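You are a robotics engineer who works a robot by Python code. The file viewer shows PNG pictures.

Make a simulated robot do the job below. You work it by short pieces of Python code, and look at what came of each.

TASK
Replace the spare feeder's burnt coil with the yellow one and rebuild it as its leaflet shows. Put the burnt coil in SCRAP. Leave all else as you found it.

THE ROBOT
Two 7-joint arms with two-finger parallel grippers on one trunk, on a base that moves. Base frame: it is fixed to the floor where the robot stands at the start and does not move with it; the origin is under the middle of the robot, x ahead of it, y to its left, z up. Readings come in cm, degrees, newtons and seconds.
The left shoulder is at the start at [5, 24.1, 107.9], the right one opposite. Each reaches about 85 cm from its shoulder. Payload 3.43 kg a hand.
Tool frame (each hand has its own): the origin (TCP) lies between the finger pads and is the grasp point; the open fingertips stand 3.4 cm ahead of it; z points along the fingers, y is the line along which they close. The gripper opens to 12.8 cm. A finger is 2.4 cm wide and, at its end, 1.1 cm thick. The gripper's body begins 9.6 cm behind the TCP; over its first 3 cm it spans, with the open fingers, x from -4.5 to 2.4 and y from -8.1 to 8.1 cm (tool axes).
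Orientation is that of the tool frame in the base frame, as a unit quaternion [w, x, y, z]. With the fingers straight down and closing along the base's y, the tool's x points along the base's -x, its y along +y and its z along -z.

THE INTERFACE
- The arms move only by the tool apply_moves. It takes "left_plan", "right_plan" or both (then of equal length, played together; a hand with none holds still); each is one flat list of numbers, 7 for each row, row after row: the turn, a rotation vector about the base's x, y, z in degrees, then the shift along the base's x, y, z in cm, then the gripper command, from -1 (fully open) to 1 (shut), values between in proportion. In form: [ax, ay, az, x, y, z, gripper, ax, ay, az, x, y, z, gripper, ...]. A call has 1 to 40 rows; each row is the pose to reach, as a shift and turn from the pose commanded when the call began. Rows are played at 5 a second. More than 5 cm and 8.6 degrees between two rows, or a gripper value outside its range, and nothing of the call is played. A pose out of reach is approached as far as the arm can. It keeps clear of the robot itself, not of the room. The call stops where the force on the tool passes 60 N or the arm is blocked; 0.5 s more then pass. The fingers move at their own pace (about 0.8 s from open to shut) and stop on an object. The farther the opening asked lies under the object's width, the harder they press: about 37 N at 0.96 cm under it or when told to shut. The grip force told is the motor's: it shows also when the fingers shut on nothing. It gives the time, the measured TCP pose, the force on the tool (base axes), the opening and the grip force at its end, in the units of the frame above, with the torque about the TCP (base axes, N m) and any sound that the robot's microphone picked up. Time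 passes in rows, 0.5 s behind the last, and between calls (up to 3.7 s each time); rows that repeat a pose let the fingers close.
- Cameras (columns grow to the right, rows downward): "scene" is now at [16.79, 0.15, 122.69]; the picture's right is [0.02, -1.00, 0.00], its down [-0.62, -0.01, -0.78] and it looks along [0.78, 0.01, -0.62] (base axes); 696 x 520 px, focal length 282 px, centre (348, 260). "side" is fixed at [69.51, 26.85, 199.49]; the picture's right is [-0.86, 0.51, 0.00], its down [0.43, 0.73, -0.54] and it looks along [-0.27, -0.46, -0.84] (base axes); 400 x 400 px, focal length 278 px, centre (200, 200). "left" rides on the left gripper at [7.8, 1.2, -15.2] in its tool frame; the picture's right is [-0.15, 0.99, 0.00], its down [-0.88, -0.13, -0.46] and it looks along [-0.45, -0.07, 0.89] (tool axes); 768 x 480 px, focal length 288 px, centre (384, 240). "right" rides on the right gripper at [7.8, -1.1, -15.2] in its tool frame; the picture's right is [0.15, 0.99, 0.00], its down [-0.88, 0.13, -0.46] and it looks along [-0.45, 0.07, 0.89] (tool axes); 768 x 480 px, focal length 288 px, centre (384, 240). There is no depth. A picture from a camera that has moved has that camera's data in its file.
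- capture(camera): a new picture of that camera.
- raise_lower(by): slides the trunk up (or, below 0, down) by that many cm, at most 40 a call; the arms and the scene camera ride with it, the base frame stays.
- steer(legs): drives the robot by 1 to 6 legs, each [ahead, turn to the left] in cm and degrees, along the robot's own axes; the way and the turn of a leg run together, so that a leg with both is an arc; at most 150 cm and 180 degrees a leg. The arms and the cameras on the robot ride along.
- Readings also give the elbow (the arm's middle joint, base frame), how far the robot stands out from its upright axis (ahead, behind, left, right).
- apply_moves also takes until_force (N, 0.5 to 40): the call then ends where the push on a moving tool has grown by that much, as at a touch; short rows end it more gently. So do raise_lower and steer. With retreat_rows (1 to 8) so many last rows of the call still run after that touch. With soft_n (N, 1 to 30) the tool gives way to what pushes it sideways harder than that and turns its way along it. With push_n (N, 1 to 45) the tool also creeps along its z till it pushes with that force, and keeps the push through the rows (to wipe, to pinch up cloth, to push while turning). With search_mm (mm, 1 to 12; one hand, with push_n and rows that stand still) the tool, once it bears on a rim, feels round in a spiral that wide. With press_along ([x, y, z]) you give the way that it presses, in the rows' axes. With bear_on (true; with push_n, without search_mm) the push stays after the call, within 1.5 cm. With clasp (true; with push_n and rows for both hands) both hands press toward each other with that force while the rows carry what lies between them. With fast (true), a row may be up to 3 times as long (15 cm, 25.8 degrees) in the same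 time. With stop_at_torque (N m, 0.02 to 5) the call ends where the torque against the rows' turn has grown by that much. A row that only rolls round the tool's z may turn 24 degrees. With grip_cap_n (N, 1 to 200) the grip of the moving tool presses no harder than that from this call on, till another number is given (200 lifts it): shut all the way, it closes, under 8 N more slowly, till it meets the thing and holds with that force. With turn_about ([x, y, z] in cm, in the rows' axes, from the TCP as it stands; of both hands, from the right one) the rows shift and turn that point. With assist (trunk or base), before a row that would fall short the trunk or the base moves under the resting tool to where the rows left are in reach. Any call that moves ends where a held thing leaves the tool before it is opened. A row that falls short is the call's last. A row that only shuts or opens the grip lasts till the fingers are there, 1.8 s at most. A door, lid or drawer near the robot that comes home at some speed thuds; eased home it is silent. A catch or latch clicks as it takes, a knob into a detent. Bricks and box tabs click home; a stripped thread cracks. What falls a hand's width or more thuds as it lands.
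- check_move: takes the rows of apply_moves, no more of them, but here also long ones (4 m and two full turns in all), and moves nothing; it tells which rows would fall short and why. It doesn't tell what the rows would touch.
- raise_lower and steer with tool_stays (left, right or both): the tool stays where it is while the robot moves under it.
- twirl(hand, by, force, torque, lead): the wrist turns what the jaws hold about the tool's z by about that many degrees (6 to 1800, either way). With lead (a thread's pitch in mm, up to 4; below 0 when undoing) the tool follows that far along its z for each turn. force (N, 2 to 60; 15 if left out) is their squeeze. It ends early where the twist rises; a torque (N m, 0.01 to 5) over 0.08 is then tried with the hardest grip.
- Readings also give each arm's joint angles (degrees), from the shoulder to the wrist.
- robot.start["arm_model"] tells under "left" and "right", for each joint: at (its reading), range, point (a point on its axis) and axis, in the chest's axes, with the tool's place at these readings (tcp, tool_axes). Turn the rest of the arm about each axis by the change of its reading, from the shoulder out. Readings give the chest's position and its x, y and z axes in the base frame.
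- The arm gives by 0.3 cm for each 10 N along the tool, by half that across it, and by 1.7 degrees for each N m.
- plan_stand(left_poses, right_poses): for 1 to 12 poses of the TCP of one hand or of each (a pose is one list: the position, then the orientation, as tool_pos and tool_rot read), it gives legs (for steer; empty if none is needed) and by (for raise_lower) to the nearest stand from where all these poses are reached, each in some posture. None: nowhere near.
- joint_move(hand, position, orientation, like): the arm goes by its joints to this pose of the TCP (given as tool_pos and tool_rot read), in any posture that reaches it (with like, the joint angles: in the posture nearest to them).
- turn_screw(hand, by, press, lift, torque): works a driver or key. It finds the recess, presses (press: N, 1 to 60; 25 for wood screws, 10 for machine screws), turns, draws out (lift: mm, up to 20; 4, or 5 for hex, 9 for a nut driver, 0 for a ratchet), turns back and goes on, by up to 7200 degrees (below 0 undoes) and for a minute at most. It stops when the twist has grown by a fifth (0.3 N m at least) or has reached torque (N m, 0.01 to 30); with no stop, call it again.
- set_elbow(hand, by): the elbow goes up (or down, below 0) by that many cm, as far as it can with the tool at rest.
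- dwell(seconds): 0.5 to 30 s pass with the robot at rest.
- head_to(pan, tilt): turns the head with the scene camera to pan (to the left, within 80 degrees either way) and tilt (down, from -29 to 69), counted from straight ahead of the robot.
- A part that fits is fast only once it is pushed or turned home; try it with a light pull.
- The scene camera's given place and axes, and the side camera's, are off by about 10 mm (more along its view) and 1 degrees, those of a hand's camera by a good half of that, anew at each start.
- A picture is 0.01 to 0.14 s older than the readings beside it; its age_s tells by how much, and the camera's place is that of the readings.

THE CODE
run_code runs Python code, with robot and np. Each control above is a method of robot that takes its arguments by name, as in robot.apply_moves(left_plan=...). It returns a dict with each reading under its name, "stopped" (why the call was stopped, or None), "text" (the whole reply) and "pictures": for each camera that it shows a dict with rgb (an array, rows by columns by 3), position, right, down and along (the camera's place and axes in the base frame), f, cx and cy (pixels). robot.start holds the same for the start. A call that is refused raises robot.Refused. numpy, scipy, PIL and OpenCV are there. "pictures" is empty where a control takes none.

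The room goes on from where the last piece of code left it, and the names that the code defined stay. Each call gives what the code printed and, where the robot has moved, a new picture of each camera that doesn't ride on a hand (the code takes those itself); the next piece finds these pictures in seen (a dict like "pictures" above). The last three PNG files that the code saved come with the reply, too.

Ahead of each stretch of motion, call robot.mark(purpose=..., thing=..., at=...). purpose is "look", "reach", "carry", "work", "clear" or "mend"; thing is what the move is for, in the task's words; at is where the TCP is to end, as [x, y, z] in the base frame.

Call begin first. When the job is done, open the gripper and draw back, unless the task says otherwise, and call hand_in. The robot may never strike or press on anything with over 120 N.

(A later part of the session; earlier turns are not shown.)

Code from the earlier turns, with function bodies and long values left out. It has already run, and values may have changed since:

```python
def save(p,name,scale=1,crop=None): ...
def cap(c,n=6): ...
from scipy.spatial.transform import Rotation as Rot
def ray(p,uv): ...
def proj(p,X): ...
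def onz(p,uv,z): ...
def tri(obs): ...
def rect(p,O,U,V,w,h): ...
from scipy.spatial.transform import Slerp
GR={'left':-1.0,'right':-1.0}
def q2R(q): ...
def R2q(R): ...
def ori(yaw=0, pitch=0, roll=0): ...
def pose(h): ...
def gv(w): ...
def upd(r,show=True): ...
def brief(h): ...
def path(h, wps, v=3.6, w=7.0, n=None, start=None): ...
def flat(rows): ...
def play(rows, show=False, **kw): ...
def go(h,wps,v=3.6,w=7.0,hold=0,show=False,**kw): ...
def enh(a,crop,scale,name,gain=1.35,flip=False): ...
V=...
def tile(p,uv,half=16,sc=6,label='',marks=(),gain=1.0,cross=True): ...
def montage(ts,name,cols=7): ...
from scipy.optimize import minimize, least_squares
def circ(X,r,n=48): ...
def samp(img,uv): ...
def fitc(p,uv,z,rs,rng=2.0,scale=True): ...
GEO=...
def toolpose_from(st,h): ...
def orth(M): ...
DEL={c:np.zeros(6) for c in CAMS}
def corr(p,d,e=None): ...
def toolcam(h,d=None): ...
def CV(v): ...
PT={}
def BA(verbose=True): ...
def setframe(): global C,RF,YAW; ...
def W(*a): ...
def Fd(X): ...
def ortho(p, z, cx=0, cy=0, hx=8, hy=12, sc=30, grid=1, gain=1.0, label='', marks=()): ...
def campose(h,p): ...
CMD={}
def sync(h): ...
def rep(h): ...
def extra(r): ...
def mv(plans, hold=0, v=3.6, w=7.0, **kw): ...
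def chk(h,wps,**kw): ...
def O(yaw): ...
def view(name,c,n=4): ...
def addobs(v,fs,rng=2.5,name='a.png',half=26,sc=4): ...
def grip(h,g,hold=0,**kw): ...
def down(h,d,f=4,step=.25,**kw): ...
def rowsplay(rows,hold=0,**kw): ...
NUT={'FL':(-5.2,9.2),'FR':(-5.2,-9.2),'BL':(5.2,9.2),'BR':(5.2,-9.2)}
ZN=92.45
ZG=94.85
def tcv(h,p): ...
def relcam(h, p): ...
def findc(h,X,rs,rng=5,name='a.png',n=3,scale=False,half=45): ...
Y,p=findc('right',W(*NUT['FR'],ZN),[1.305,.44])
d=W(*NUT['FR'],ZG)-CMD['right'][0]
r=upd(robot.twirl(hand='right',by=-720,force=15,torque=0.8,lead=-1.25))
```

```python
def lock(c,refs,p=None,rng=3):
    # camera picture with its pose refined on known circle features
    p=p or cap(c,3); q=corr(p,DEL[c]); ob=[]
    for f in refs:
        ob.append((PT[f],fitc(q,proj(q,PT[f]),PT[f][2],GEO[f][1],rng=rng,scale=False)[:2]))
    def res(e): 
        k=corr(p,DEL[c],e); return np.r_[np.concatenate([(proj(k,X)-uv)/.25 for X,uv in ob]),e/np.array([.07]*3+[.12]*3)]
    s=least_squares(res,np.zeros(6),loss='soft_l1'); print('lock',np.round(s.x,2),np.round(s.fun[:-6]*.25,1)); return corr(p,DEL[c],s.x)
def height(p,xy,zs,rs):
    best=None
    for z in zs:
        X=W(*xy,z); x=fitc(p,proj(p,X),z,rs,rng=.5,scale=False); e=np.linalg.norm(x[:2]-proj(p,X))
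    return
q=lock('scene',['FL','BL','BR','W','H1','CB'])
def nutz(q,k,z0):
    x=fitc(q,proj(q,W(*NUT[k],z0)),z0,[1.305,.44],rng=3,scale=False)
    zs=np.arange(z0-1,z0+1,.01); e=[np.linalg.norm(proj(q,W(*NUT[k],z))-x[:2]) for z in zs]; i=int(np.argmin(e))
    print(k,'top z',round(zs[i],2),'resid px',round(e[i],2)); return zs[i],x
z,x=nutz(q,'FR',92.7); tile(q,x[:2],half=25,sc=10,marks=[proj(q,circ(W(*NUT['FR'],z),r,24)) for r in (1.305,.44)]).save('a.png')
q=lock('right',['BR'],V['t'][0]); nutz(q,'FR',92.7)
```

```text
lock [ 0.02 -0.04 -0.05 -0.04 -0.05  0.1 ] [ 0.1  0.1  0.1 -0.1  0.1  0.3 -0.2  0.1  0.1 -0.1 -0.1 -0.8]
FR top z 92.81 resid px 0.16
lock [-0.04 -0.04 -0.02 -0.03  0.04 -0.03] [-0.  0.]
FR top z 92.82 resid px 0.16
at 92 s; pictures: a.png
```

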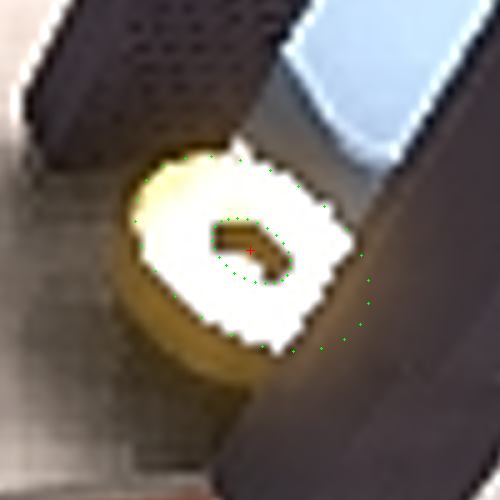

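```python
import time
t0=time.time()
def tw(h,by,**kw):
    r=upd(robot.twirl(hand=h,by=by,**kw),False); sync(h); rep(h); extra(r); print('clock',r['clock'])
    GR[h]=1 if r[h+'_grip_force']>3 else gv(r[h+'_opening']); return r
r=tw('right',-1800,force=15,torque=0.8,lead=-1.5)
print(time.time()-t0)
view('t','right'); save(V['t'][0],'r.png',4,(284,120,504,300))
```

```text
right feeder-frame [-5.12 -9.1  95.93] cmd [-5.15 -9.07 95.84] yaw,roll,pitch [40.13 -0.43 -0.44] F [0.3, 0.3, 0.7] T [0.01, 0.0, -0.03] open 2.53 grip 13.1 j [87.8, 43.2, -64.4, 119.9, -79.0, 112.1, -149.2]
  > fingers rolled: -850.0
  > strokes: 6
  > stopped: it has come off its thread and is still held
clock 151.3
36.6637122631073
at 151 s; pictures: scene, side, r.png
```

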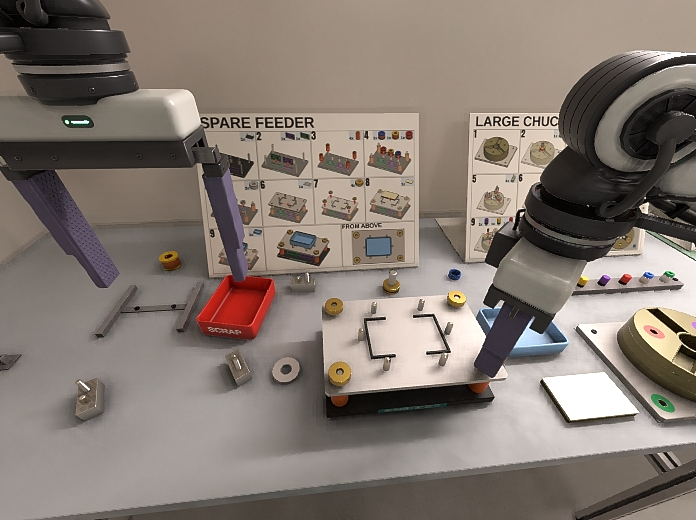

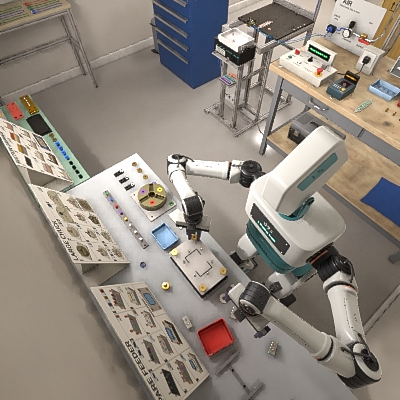

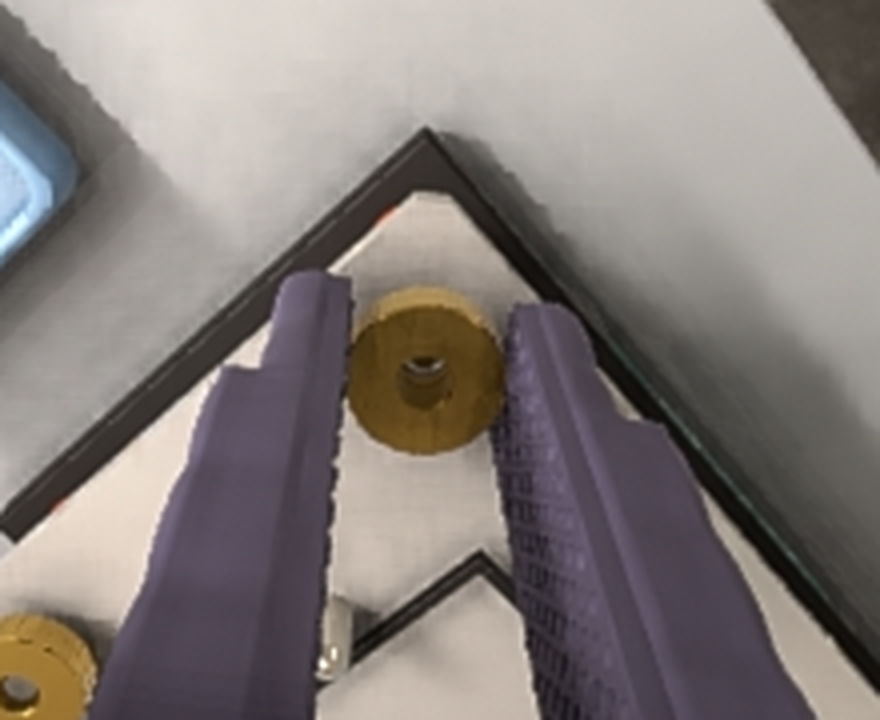

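```python
NP={'FR':(-11,-13.5),'BR':(11,-9),'FL':(-7,16),'BL':(6.5,16)}
NPZ={}
def putnut(h,k,yaw,via=None):
    p0=CMD[h][0]; a=np.array(NUT[k]); b=np.array(NP[k])
    robot.mark(purpose='carry',thing=NAME[k],at=list(W(*b,88.45)))
    mv({h:[(p0+[0,0,1.3],None,1),(W(*(a+.8*(b-a)),96.6),None,None),(W(*b,93.5),O(yaw),None),(W(*b,89.1),None,None)]},v=3,grip_cap_n=15)
    r=down(h,1.2,f=3,step=.2); NPZ[k]=CMD[h]; return r
NAME={'FR':'front right thumb nut','BR':'back right thumb nut','FL':'front left thumb nut','BL':'back left thumb nut'}
putnut('right','FR',20)
view('t','right'); save(V['t'][0],'r.png',1.5)
```

```text
right feeder-frame [-10.98 -13.48  89.25] cmd [-11.  -13.5  89.1] yaw,roll,pitch [20.25  0.25 -0.06] F [-0.3, 0.6, -0.3] T [0.04, -0.01, -0.02] open 2.53 grip 13.1 j [89.8, 62.4, -78.6, 135.8, -81.8, 97.6, -133.7]
right feeder-frame [-11.13 -13.35  88.51] cmd [-11.   -13.5   88.46] yaw,roll,pitch [20.25  0.25 -0.06] F [-0.7, 0.6, -0.5] T [0.03, 0.01, 0.01] open 2.53 grip 13.0 j [88.7, 62.4, -79.2, 136.2, -83.2, 96.9, -133.4]
  > stopped in row 5 (right hand): the force on the tool changed by as much as was asked; the commanded pose now lies on the row's line, as far along as the tool got
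at 155 s; pictures: scene, side, r.png
```

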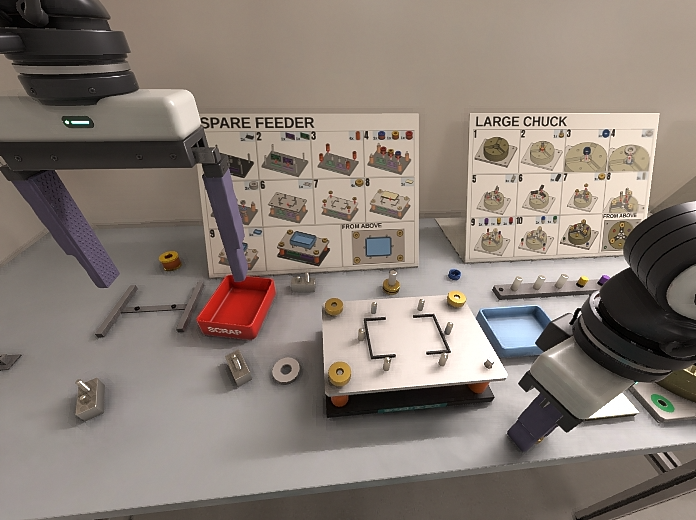

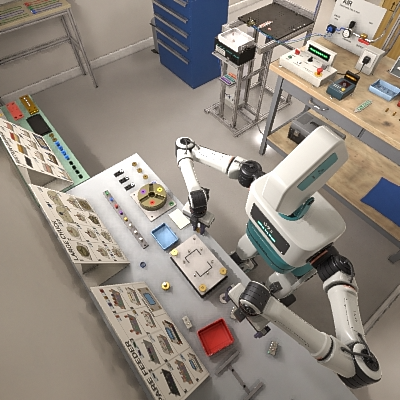

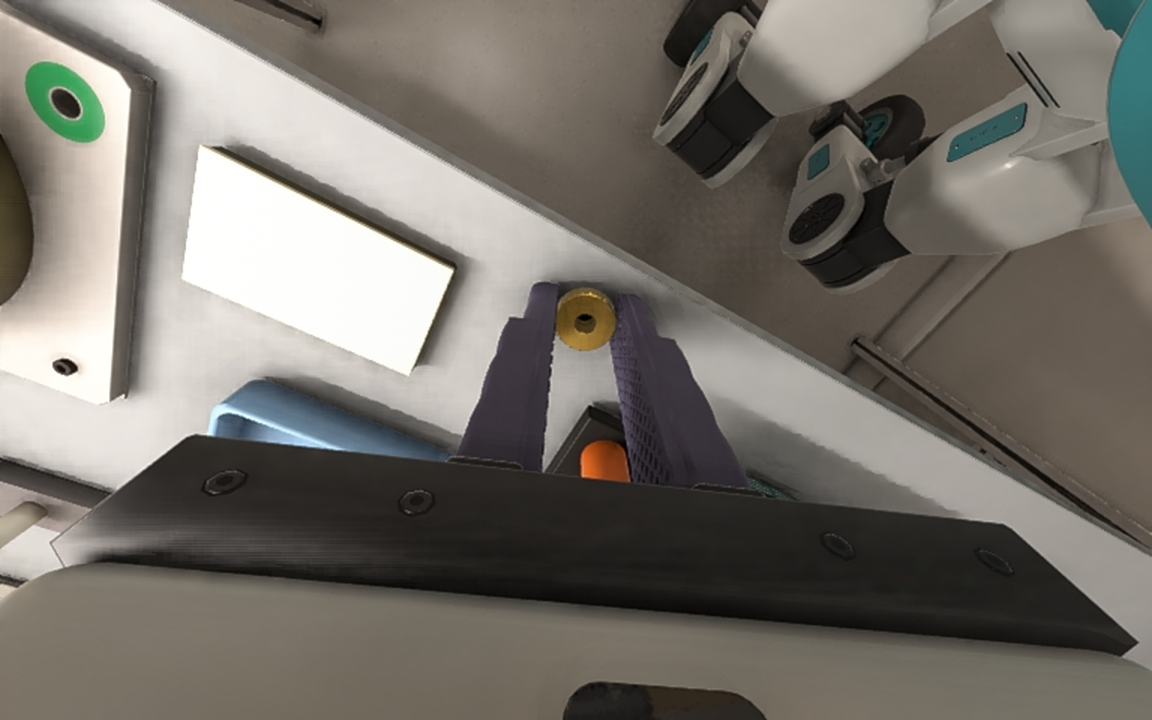

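```python
def tonut(h,k,yaw,release=True,thing=None):
    p0=CMD[h][0]; a=Fd(p0)[:2]; b=np.array(NUT[k])
    if release:
        robot.mark(purpose='clear',thing=thing,at=list(p0+[0,0,5]))
        grip(h,gv(3.7),hold=1)
    robot.mark(purpose='reach',thing=NAME[k],at=list(W(*b,ZG)))
    wp=[(p0+[0,0,3.5],None,None),(W(*(a+.15*(b-a)),97.3),None,None)] if p0[2]<93 else []
    mv({h:wp+[(W(*b,97.3),O(yaw),gv(3.8))]},hold=2)
    return findc(h,W(*b,ZN),[1.305,.44])
Y,p=tonut('right','BR',-90,thing=NAME['FR'])
```

```text
right feeder-frame [-11.05 -13.45  88.46] cmd [-11.   -13.5   88.46] yaw,roll,pitch [20.25  0.25 -0.06] F [0.2, -0.2, -1.0] T [0.0, 0.02, 0.01] open 3.7 grip 0.0 j [88.7, 62.5, -79.2, 136.2, -83.2, 96.9, -133.6]
right feeder-frame [ 5.2  -9.17 97.26] cmd [ 5.2 -9.2 97.3] yaw,roll,pitch [-90.03  -0.01   0.16] F [-1.3, -0.7, 0.2] T [0.01, 0.0, 0.03] open 3.7 grip 0.1 j [107.0, 36.1, -89.7, 94.6, -75.4, 99.3, -37.6]
found [ 5.22 -9.11 92.45] off [0.02 0.09 0.  ] scale 1.0
at 160 s; pictures: scene, side, a.png
```

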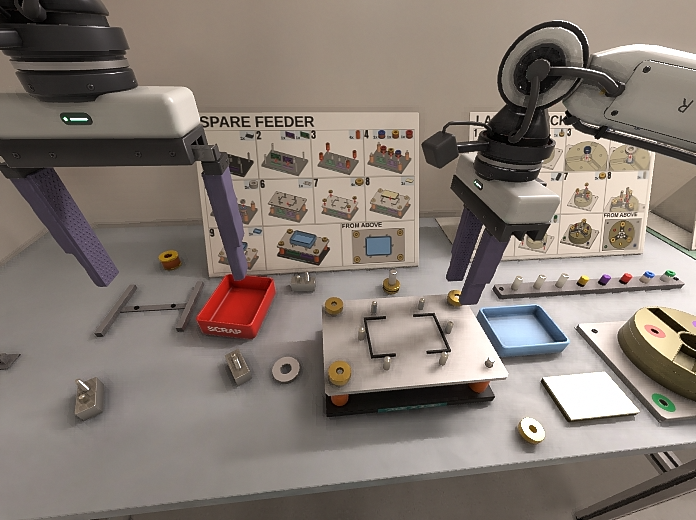

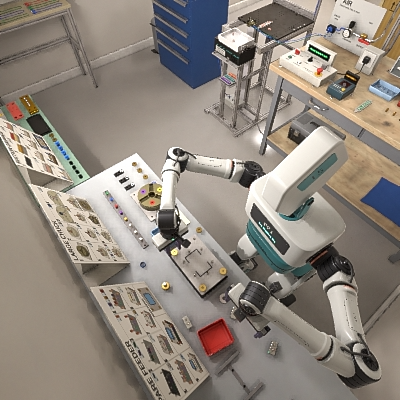

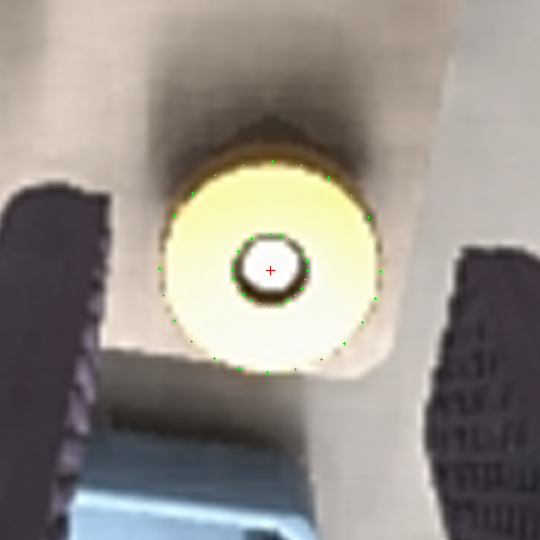

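```python
def undo(h,k,Y):
    mv({h:[([Y[0],Y[1],ZG],None,gv(3.4))]},v=1.5,grip_cap_n=200)
    robot.mark(purpose='work',thing=NAME[k],at=[Y[0],Y[1],ZG+1])
    r=tw(h,-1800,force=15,torque=0.8,lead=-1.5)
    view('t',h); save(V['t'][0],'r.png',4,(284,120,504,300)); return r
r=undo('right','BR',Y)
```

```text
right feeder-frame [ 5.21 -9.05 94.91] cmd [ 5.22 -9.11 94.85] yaw,roll,pitch [-90.03  -0.01   0.16] F [0.0, -0.7, 0.1] T [0.0, -0.01, 0.0] open 3.41 grip 0.0 j [104.6, 36.5, -90.6, 96.2, -77.5, 96.9, -37.0]
right feeder-frame [ 5.22 -9.12 95.12] cmd [ 5.22 -9.15 95.15] yaw,roll,pitch [19.53  0.06  0.25] F [-0.5, 0.1, -0.1] T [0.01, 0.02, -0.02] open 4.0 grip 0.0 j [93.2, 35.6, -74.2, 96.5, -85.4, 106.8, -144.9]
  > fingers rolled: -1010.0
  > strokes: 7
clock 236.0
at 236 s; pictures: scene, side, r.png
```

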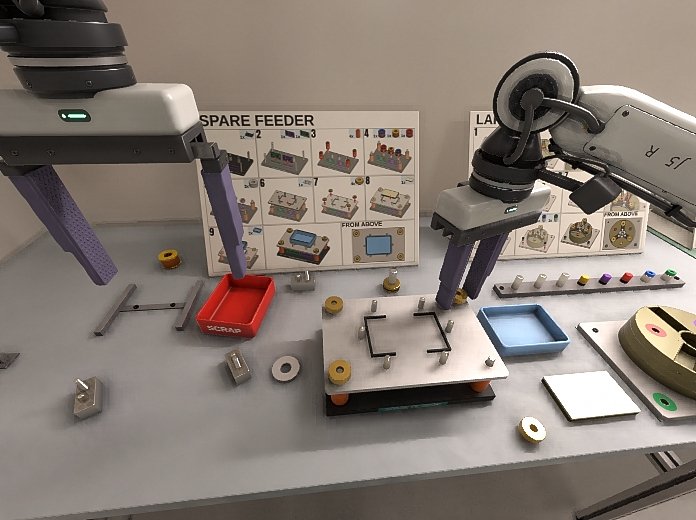

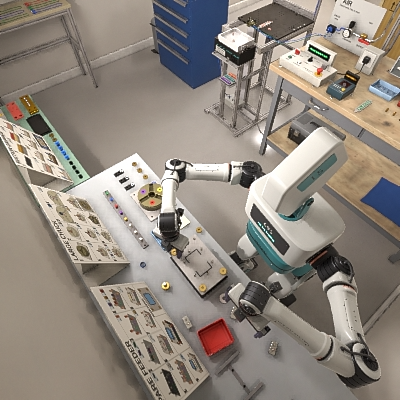

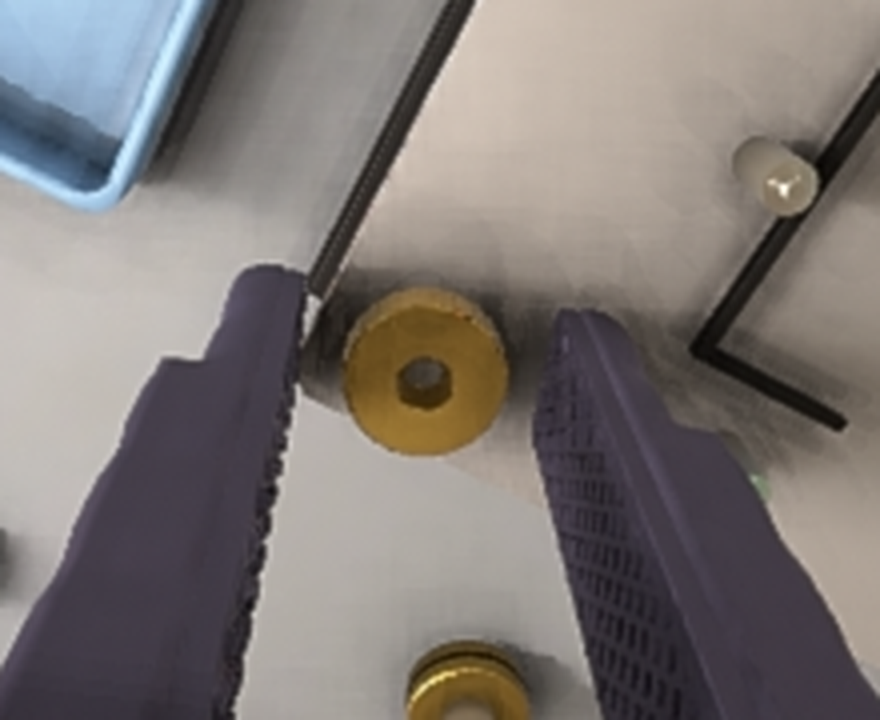

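```python
r=tw('right',-1800,force=15,torque=0.8,lead=-1.5)
view('t','right'); save(V['t'][0],'r.png',4,(284,120,504,300))
```

```text
right feeder-frame [ 5.08 -9.06 95.94] cmd [ 5.12 -9.09 95.91] yaw,roll,pitch [19.78  0.28  0.78] F [-0.1, -0.1, -0.4] T [0.01, 0.01, -0.01] open 2.5 grip 12.9 j [96.8, 36.4, -78.0, 96.4, -82.7, 104.4, -145.6]
  > fingers rolled: -540.0
  > strokes: 4
  > stopped: it has come off its thread and is still held
clock 279.1
at 279 s; pictures: scene, side, r.png
```

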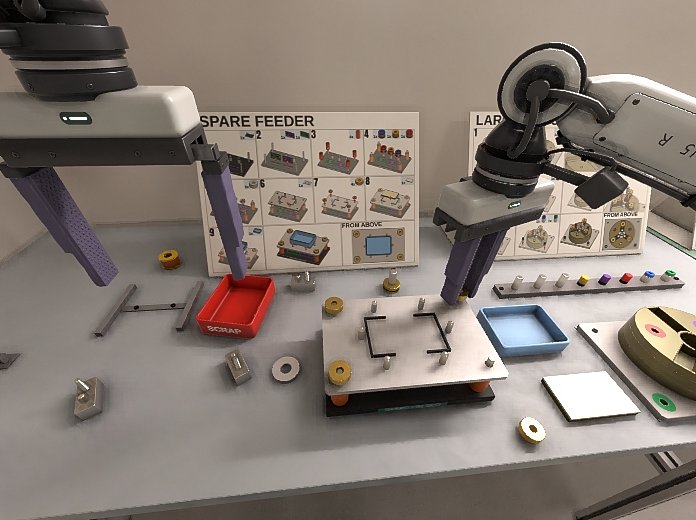

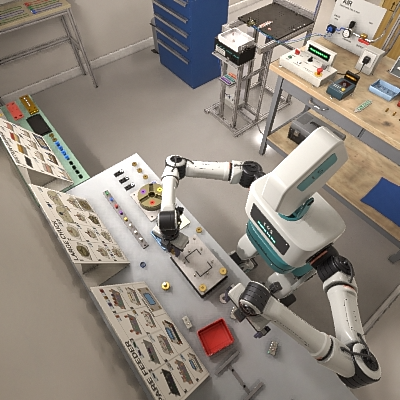

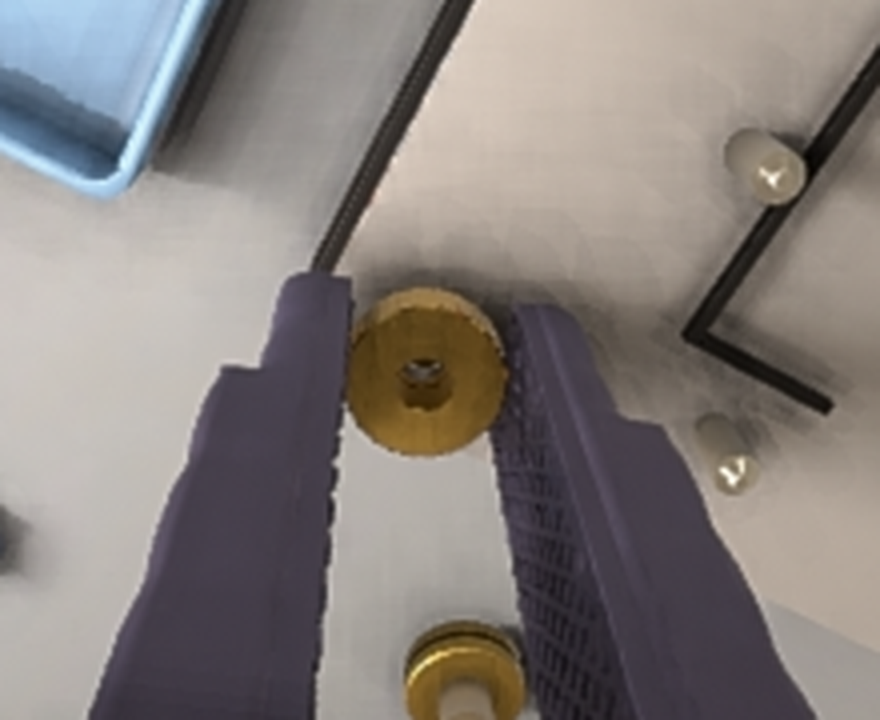

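```python
NP['BR']=(11.3,-9)
putnut('right','BR',10)
view('t','right'); save(V['t'][0],'r.png',1.5)
```

```text
right feeder-frame [11.37 -9.01 89.07] cmd [11.3 -9.  89.1] yaw,roll,pitch [10.2  -0.15  0.21] F [0.0, 0.5, -1.0] T [-0.03, 0.0, 0.0] open 2.5 grip 13.7 j [94.1, 29.7, -87.2, 81.9, -87.3, 95.1, -145.2]
right feeder-frame [11.38 -9.02 88.46] cmd [11.3 -9.  88.5] yaw,roll,pitch [10.2  -0.13  0.1 ] F [0.4, 0.5, -0.4] T [0.02, 0.01, 0.03] open 2.5 grip 13.9 j [93.5, 29.9, -87.4, 82.1, -87.7, 94.6, -145.2]
  > stopped in row 5 (right hand): the force on the tool changed by as much as was asked; the commanded pose now lies on the row's line, as far along as the tool got
at 282 s; pictures: scene, side, r.png
```

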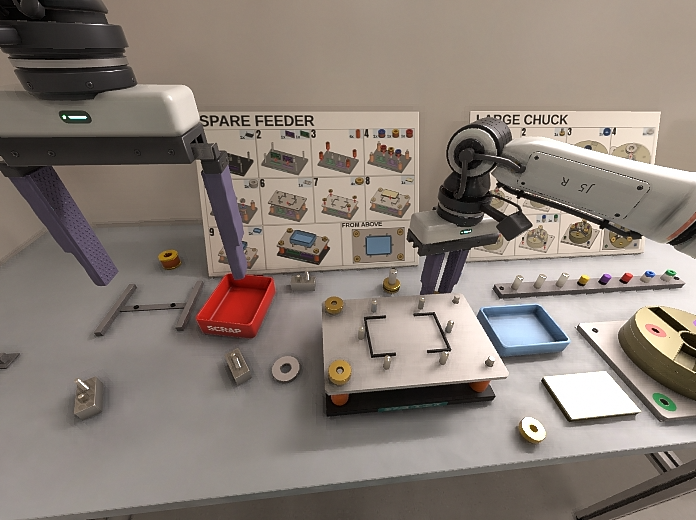

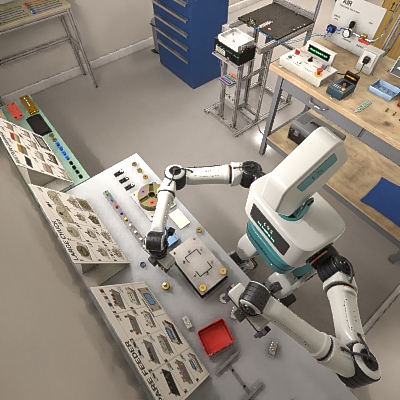

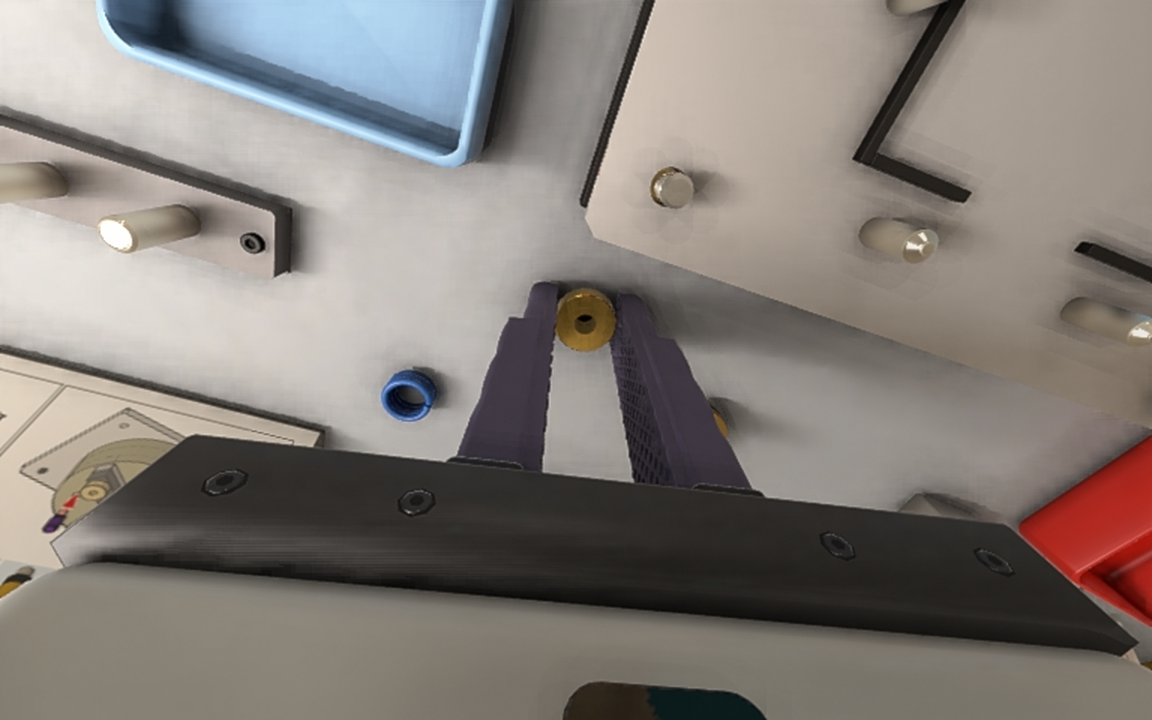

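```python
view('R8','right')
sync('left')
robot.mark(purpose='clear',thing=NAME['BR'],at=list(W(2,-23,101)))
grip('right',gv(3.7),hold=1)
p0=CMD['right'][0]
robot.mark(purpose='reach',thing=NAME['FL'],at=list(W(*NUT['FL'],ZG)))
mv({'right':[(p0+[0,0,4],None,None),(W(10,-12,98),None,None),(W(2,-23,101),O(-10),None)],
    'left':[(W(-3,16,101),None,gv(5)),(W(*NUT['FL'],97.3),O(0),gv(3.8))]},hold=2)
Y,p=findc('left',W(*NUT['FL'],ZN),[1.305,.44]); view('L4','left'); save(p,'l.png',1.5)
```

```text
right feeder-frame [11.44 -8.99 88.58] cmd [11.3 -9.  88.5] yaw,roll,pitch [10.2  -0.02  0.11] F [0.6, 0.0, -0.1] T [0.01, -0.01, 0.0] open 3.69 grip 0.1 j [93.5, 29.7, -87.4, 82.0, -87.7, 94.6, -145.1]
right feeder-frame [  2.07 -23.09 101.13] cmd [  2. -23. 101.] yaw,roll,pitch [-10.04   0.12   0.23] F [0.4, 0.0, -0.2] T [-0.01, -0.01, 0.01] open 3.69 grip 0.0 j [112.5, 55.1, -89.8, 95.4, -75.0, 107.0, -134.8]
left feeder-frame [-5.22  9.38 97.31] cmd [-5.2  9.2 97.3] yaw,roll,pitch [-0.18  0.12 -0.11] F [-0.1, -0.2, 0.3] T [0.0, 0.02, 0.01] open 3.8 grip 0.1 j [116.2, 16.0, -91.8, 107.2, -64.2, 88.0, -82.5]
found [-5.21  9.17 92.45] off [-0.01 -0.03  0.  ] scale 1.0
at 286 s; pictures: scene, side, a.png, l.png
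```

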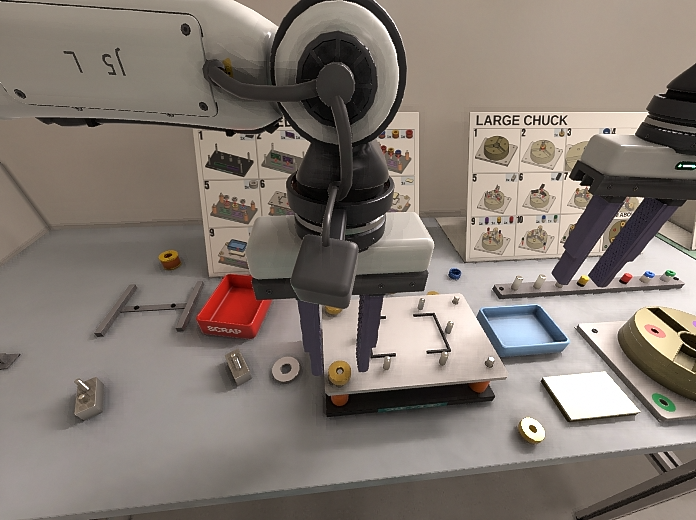

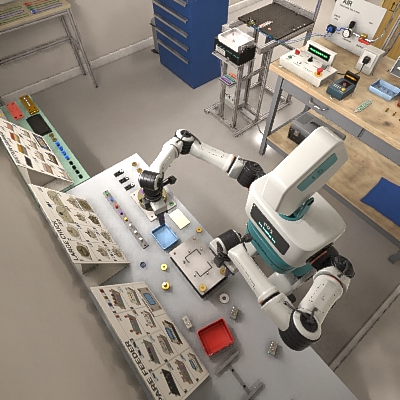

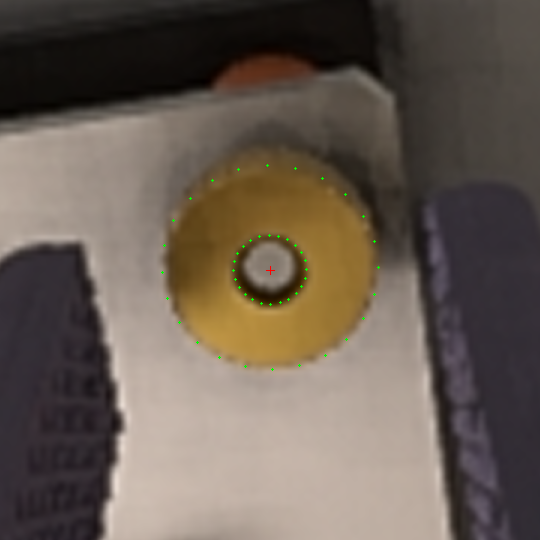

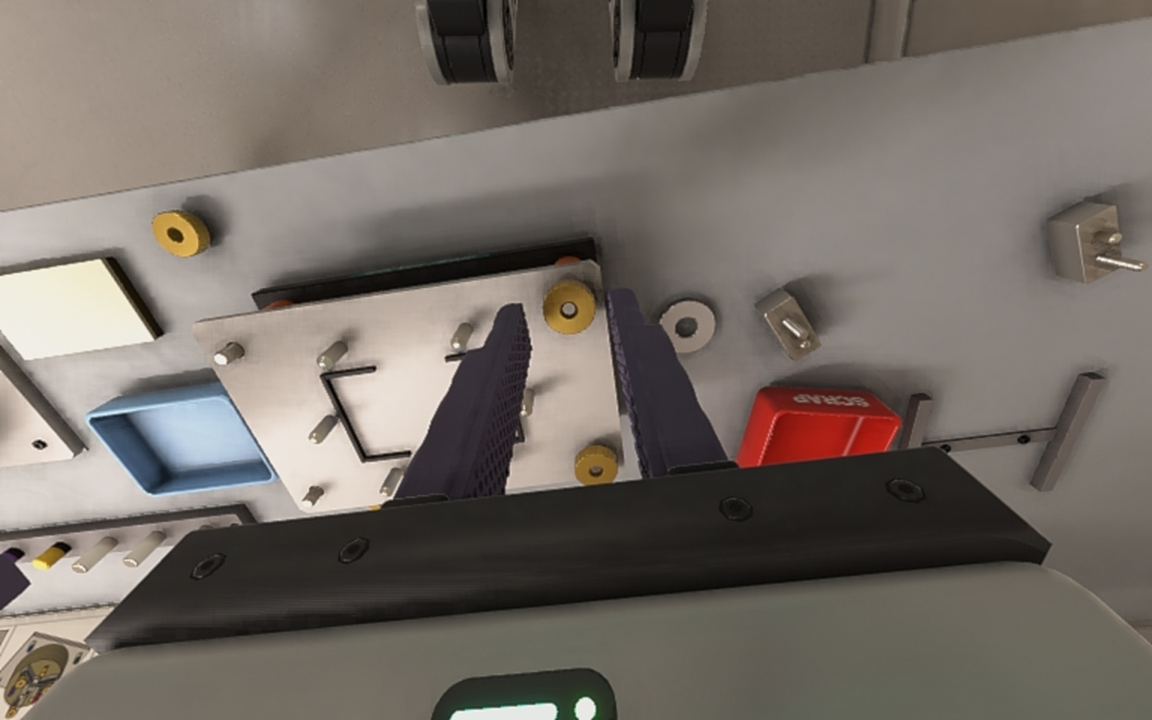

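```python
def undo(h,k,Y):
    mv({h:[([Y[0],Y[1],ZG],None,gv(3.4))]},v=1.5,grip_cap_n=200)
    robot.mark(purpose='work',thing=NAME[k],at=[Y[0],Y[1],ZG+1])
    r=tw(h,-1800,force=15,torque=0.8,lead=-1.5)
    if 'stopped:' not in r['text'] and not r['stopped'] and abs(r['fingers rolled'])<1400:
        r=tw(h,-1800,force=15,torque=0.8,lead=-1.5)
    view('t',h); save(V['t'][0],'r.png',4,(284,120,504,300)); return r
r=undo('left','FL',Y)
```

```text
left feeder-frame [-5.44  9.26 94.86] cmd [-5.21  9.17 94.85] yaw,roll,pitch [-0.18  0.24 -0.1 ] F [0.4, -0.7, -0.4] T [-0.02, -0.06, -0.01] open 3.48 grip 0.0 j [113.9, 15.7, -93.7, 109.2, -67.2, 85.5, -81.1]
left feeder-frame [-5.15  9.29 95.29] cmd [-5.18  9.32 95.35] yaw,roll,pitch [-69.26  -0.81   0.22] F [1.2, -0.8, 0.1] T [0.0, -0.01, -0.02] open 3.92 grip 0.0 j [155.0, -2.8, -134.7, 108.9, -18.7, 52.7, 172.9]
  > fingers rolled: -1010.0
  > strokes: 6
clock 349.5
left feeder-frame [-5.21  9.39 96.03] cmd [-5.22  9.33 96.1 ] yaw,roll,pitch [-69.16  -0.59   0.35] F [-0.4, 0.1, -0.8] T [0.02, 0.0, -0.02] open 2.54 grip 13.4 j [156.3, -2.7, -134.8, 108.5, -17.6, 53.7, 172.2]
  > fingers rolled: -720.0
  > strokes: 5
  > stopped: it has come off its thread and is still held
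clock 405.2
at 405 s; pictures: scene, side, r.png
```

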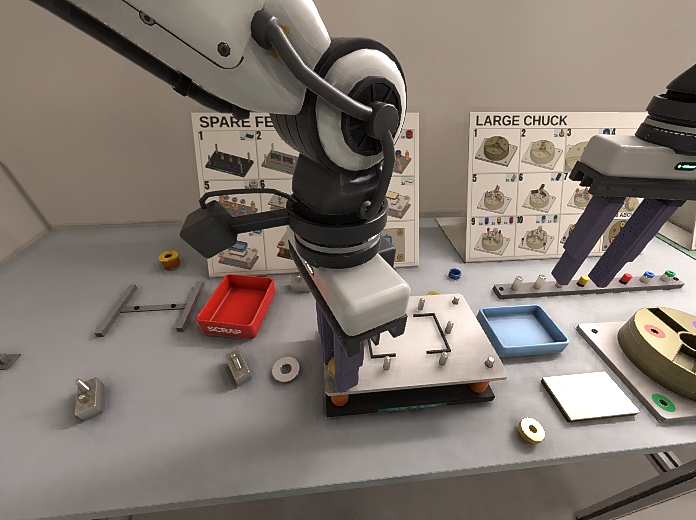

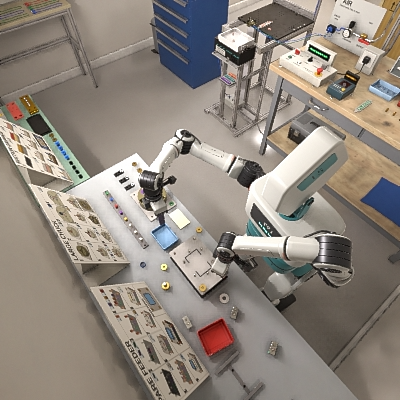

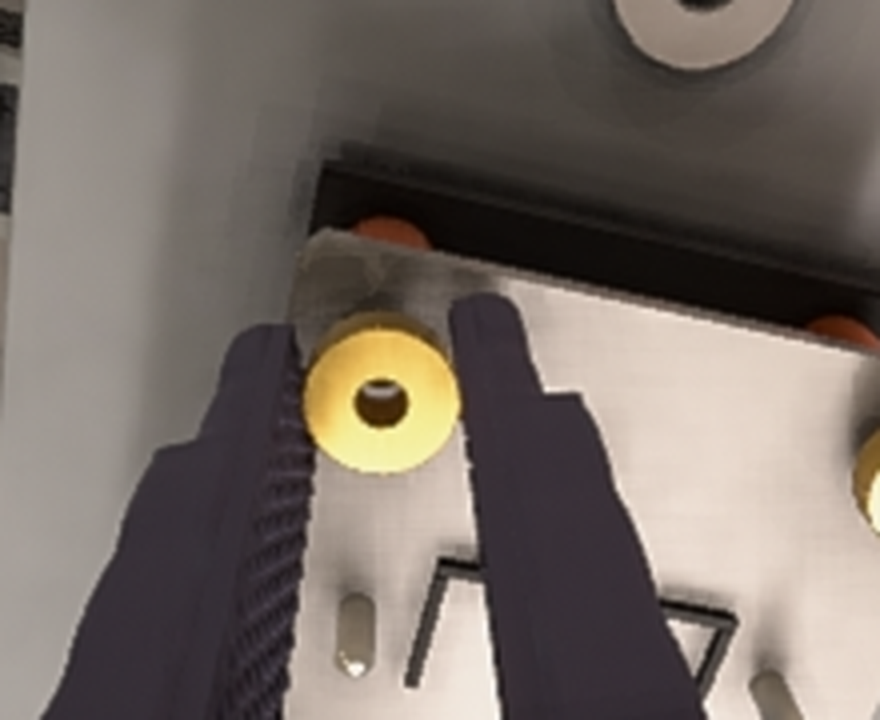

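```python
NP['FL']=(-7.5,16.3)
def putnut(h,k,yaw):
    p0,R0=CMD[h]; a=np.array(NUT[k]); b=np.array(NP[k])
    Rm=Slerp([0,1],Rot.concatenate([R0,O(yaw)]))([.55])[0]
    robot.mark(purpose='carry',thing=NAME[k],at=list(W(*b,88.45)))
    mv({h:[(p0+[0,0,1.3],None,1),(W(*(a+.85*(b-a)),97),Rm,None),(W(*b,92.5),O(yaw),None),(W(*b,89.1),None,None)]},v=3,w=8,grip_cap_n=15)
    r=down(h,1.2,f=3,step=.2); NPZ[k]=CMD[h]; return r
putnut('left','FL',160)
view('t','left'); save(V['t'][0],'r.png',1.5)
```

```text
left feeder-frame [-7.54 16.33 89.08] cmd [-7.5 16.3 89.1] yaw,roll,pitch [159.85   0.22  -0.14] F [-0.1, 0.0, -0.3] T [0.0, -0.03, 0.02] open 2.54 grip 13.8 j [130.6, 22.0, -118.8, 126.8, -63.5, 60.8, 75.5]
left feeder-frame [-7.46 16.35 88.51] cmd [-7.5  16.3  88.59] yaw,roll,pitch [159.96   0.22  -0.14] F [0.6, -0.2, 0.4] T [-0.02, 0.03, 0.0] open 2.54 grip 13.4 j [130.0, 21.7, -119.4, 126.8, -64.5, 60.2, 75.9]
  > stopped in row 4 (left hand): the force on the tool changed by as much as was asked; the commanded pose now lies on the row's line, as far along as the tool got
at 411 s; pictures: scene, side, r.png
```

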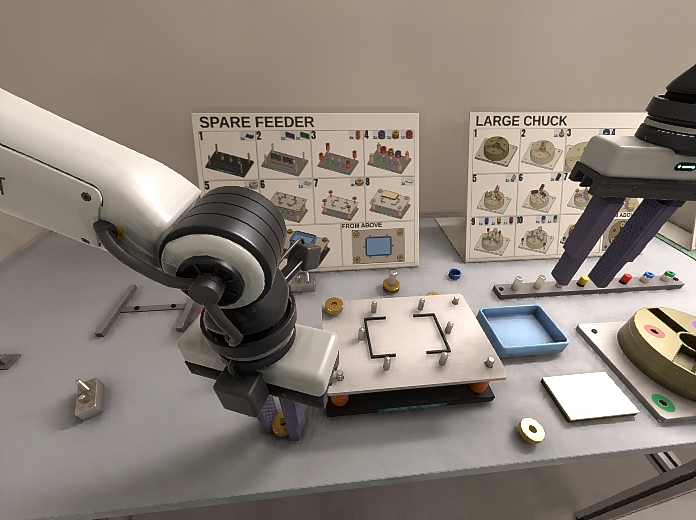

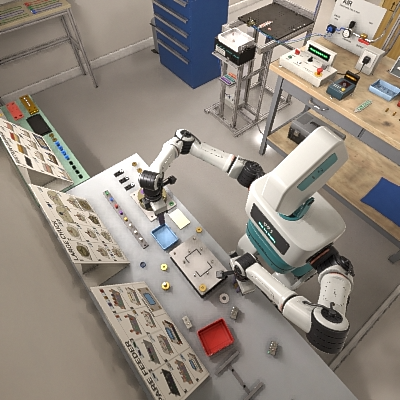

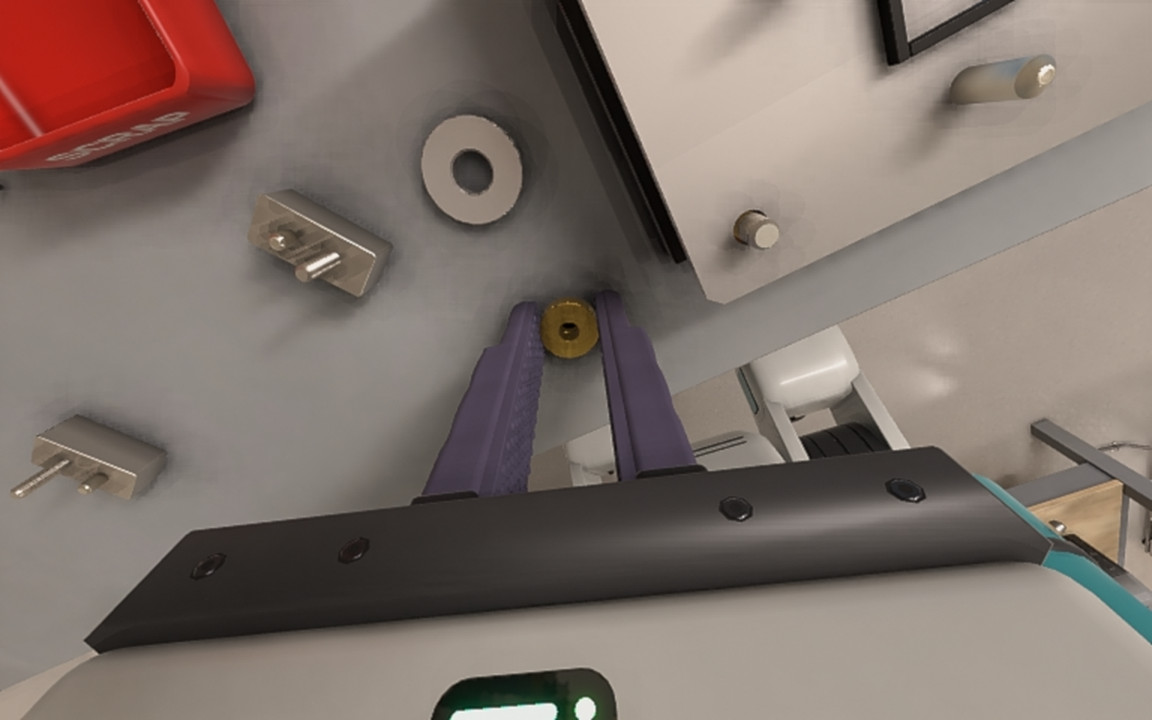

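```python
view('L5','left')
Y,p=tonut('left','BL',50,thing=NAME['FL'])
```

```text
left feeder-frame [-7.46 16.35 88.51] cmd [-7.5  16.3  88.59] yaw,roll,pitch [159.96   0.22  -0.14] F [-0.2, 0.5, -0.1] T [0.0, 0.01, -0.01] open 3.71 grip 0.0 j [130.0, 21.7, -119.4, 126.8, -64.5, 60.2, 75.9]
left feeder-frame [ 5.1   9.2  97.25] cmd [ 5.2  9.2 97.3] yaw,roll,pitch [49.82  0.21 -0.15] F [-0.2, 0.2, -0.9] T [0.01, -0.03, 0.02] open 3.71 grip 0.1 j [113.9, 14.2, -97.5, 87.3, -66.6, 90.0, -51.2]
found [ 5.27  9.4  92.45] off [0.07 0.2  0.  ] scale 1.0
at 416 s; pictures: scene, side, a.png
```

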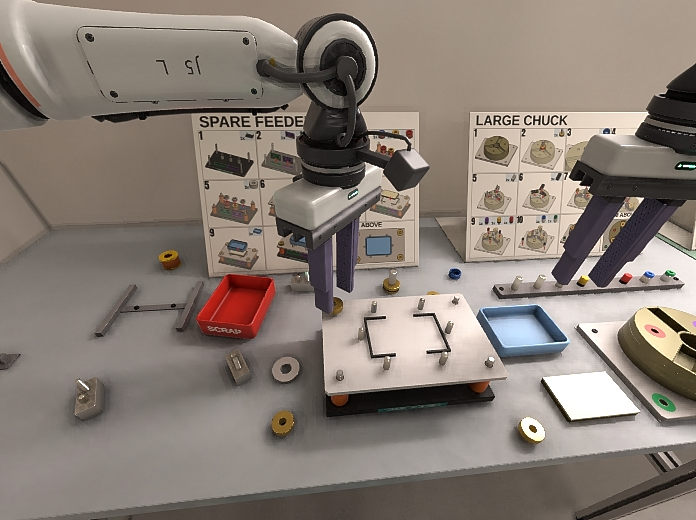

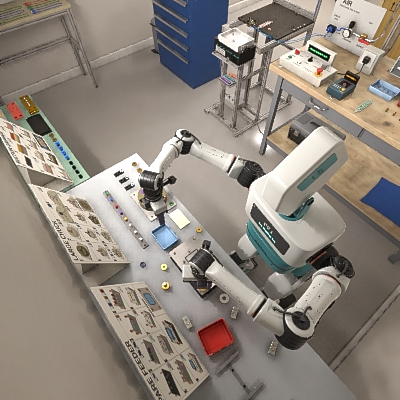

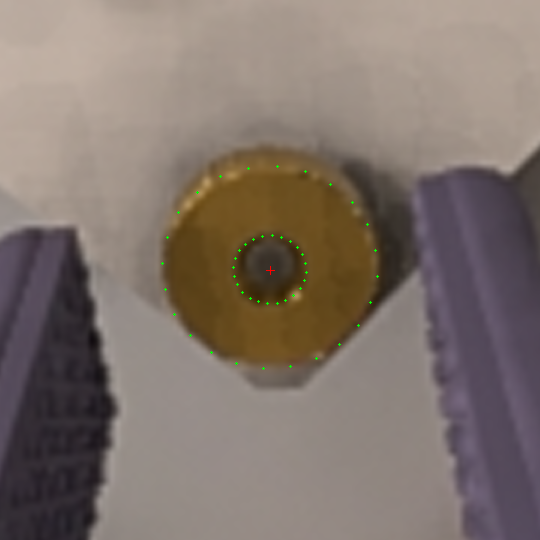

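```python
view('L6','left')
r=undo('left','BL',Y-RF.apply([0,.04,0]))
```

```text
left feeder-frame [ 5.13  9.38 94.71] cmd [ 5.27  9.36 94.85] yaw,roll,pitch [49.98  0.26  0.01] F [-1.1, -0.6, 2.0] T [-0.01, 0.01, -0.01] open 3.41 grip 0.1 j [111.8, 14.9, -98.9, 89.4, -68.7, 87.5, -50.3]
left feeder-frame [ 5.14  9.33 95.2 ] cmd [ 5.14  9.33 95.28] yaw,roll,pitch [-79.18  -0.41   0.02] F [-0.4, -0.9, -1.0] T [0.02, -0.01, 0.0] open 3.87 grip 0.1 j [126.6, 10.4, -117.3, 89.0, -51.9, 74.7, 172.6]
  > fingers rolled: -950.0
  > strokes: 6
clock 479.4
left feeder-frame [ 5.18  9.37 96.06] cmd [ 5.18  9.32 96.02] yaw,roll,pitch [-79.02  -0.25   0.04] F [-1.2, 0.4, -1.5] T [0.0, 0.01, 0.01] open 2.48 grip 13.2 j [127.5, 10.0, -117.6, 88.4, -50.8, 75.1, 172.2]
  > fingers rolled: -900.0
  > strokes: 6
  > stopped: it has come off its thread and is still held
clock 548.2
at 548 s; pictures: scene, side, r.png
```

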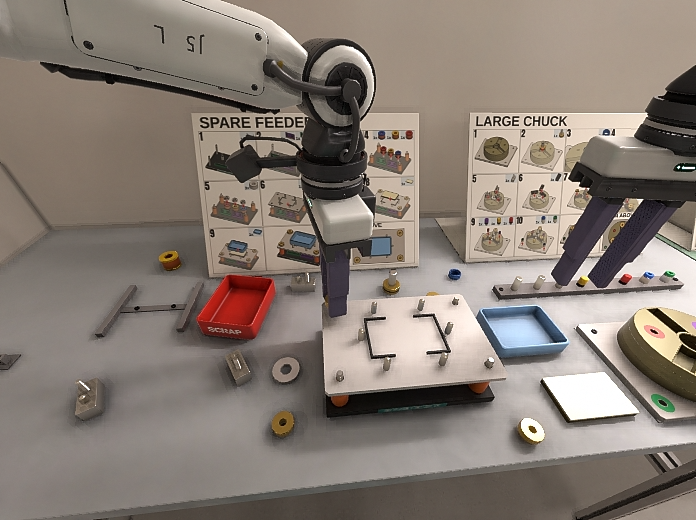

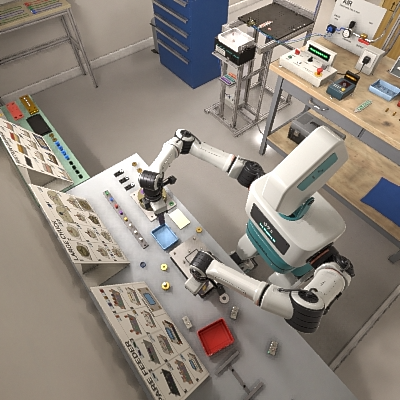

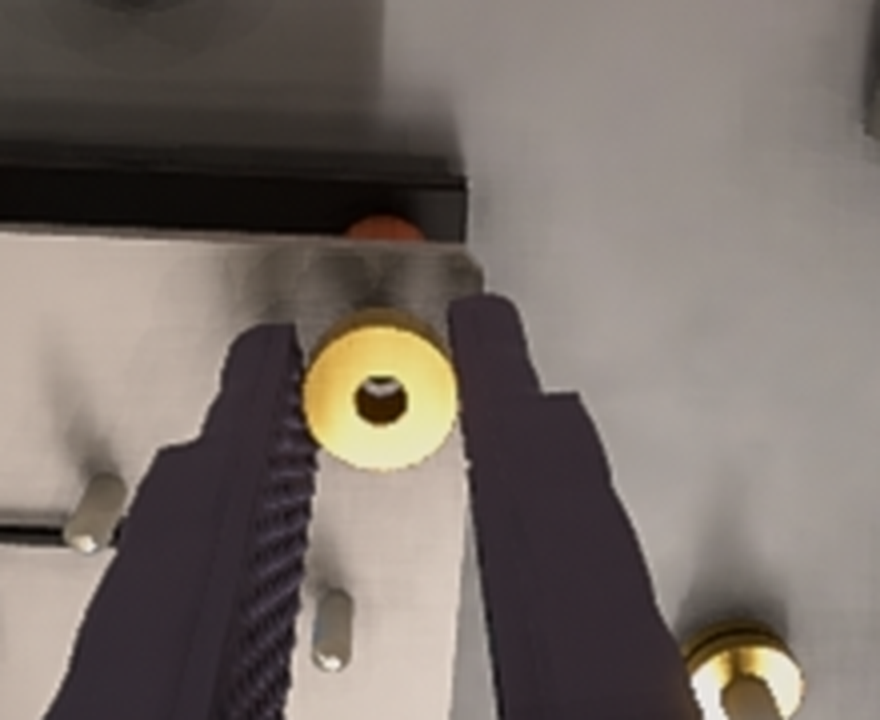

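```python
NP['BL']=(7,16)
putnut('left','BL',160)
view('L7','left'); view('S4','scene'); save(V['L7'][0],'l.png',1.5)
montage([ortho(CV(v),85.9,cx=13,cy=38,hx=15,hy=19,sc=19,label=v) for v in('S2','L2','L1','D')],'b.png',2)
print(Fd(PT['H1']),Fd(PT['H2']))
```

```text
left feeder-frame [ 7.04 15.92 89.15] cmd [ 7.  16.  89.1] yaw,roll,pitch [160.08   0.24   0.09] F [0.1, -0.5, -0.7] T [0.0, 0.03, -0.04] open 2.48 grip 14.1 j [109.6, 25.6, -106.7, 97.6, -73.1, 80.0, 55.4]
left feeder-frame [ 6.97 15.95 88.61] cmd [ 7.   16.   88.63] yaw,roll,pitch [160.08   0.24   0.09] F [0.7, 0.2, 0.3] T [0.01, -0.01, 0.0] open 2.48 grip 13.9 j [109.1, 25.6, -106.9, 97.7, -73.6, 79.5, 55.5]
  > stopped in row 5 (left hand): the force on the tool changed by as much as was asked; the commanded pose now lies on the row's line, as far along as the tool got
[13.87 36.79 84.81] [13.9 42.8 84.8]
at 554 s; pictures: scene, side, l.png, b.png
```

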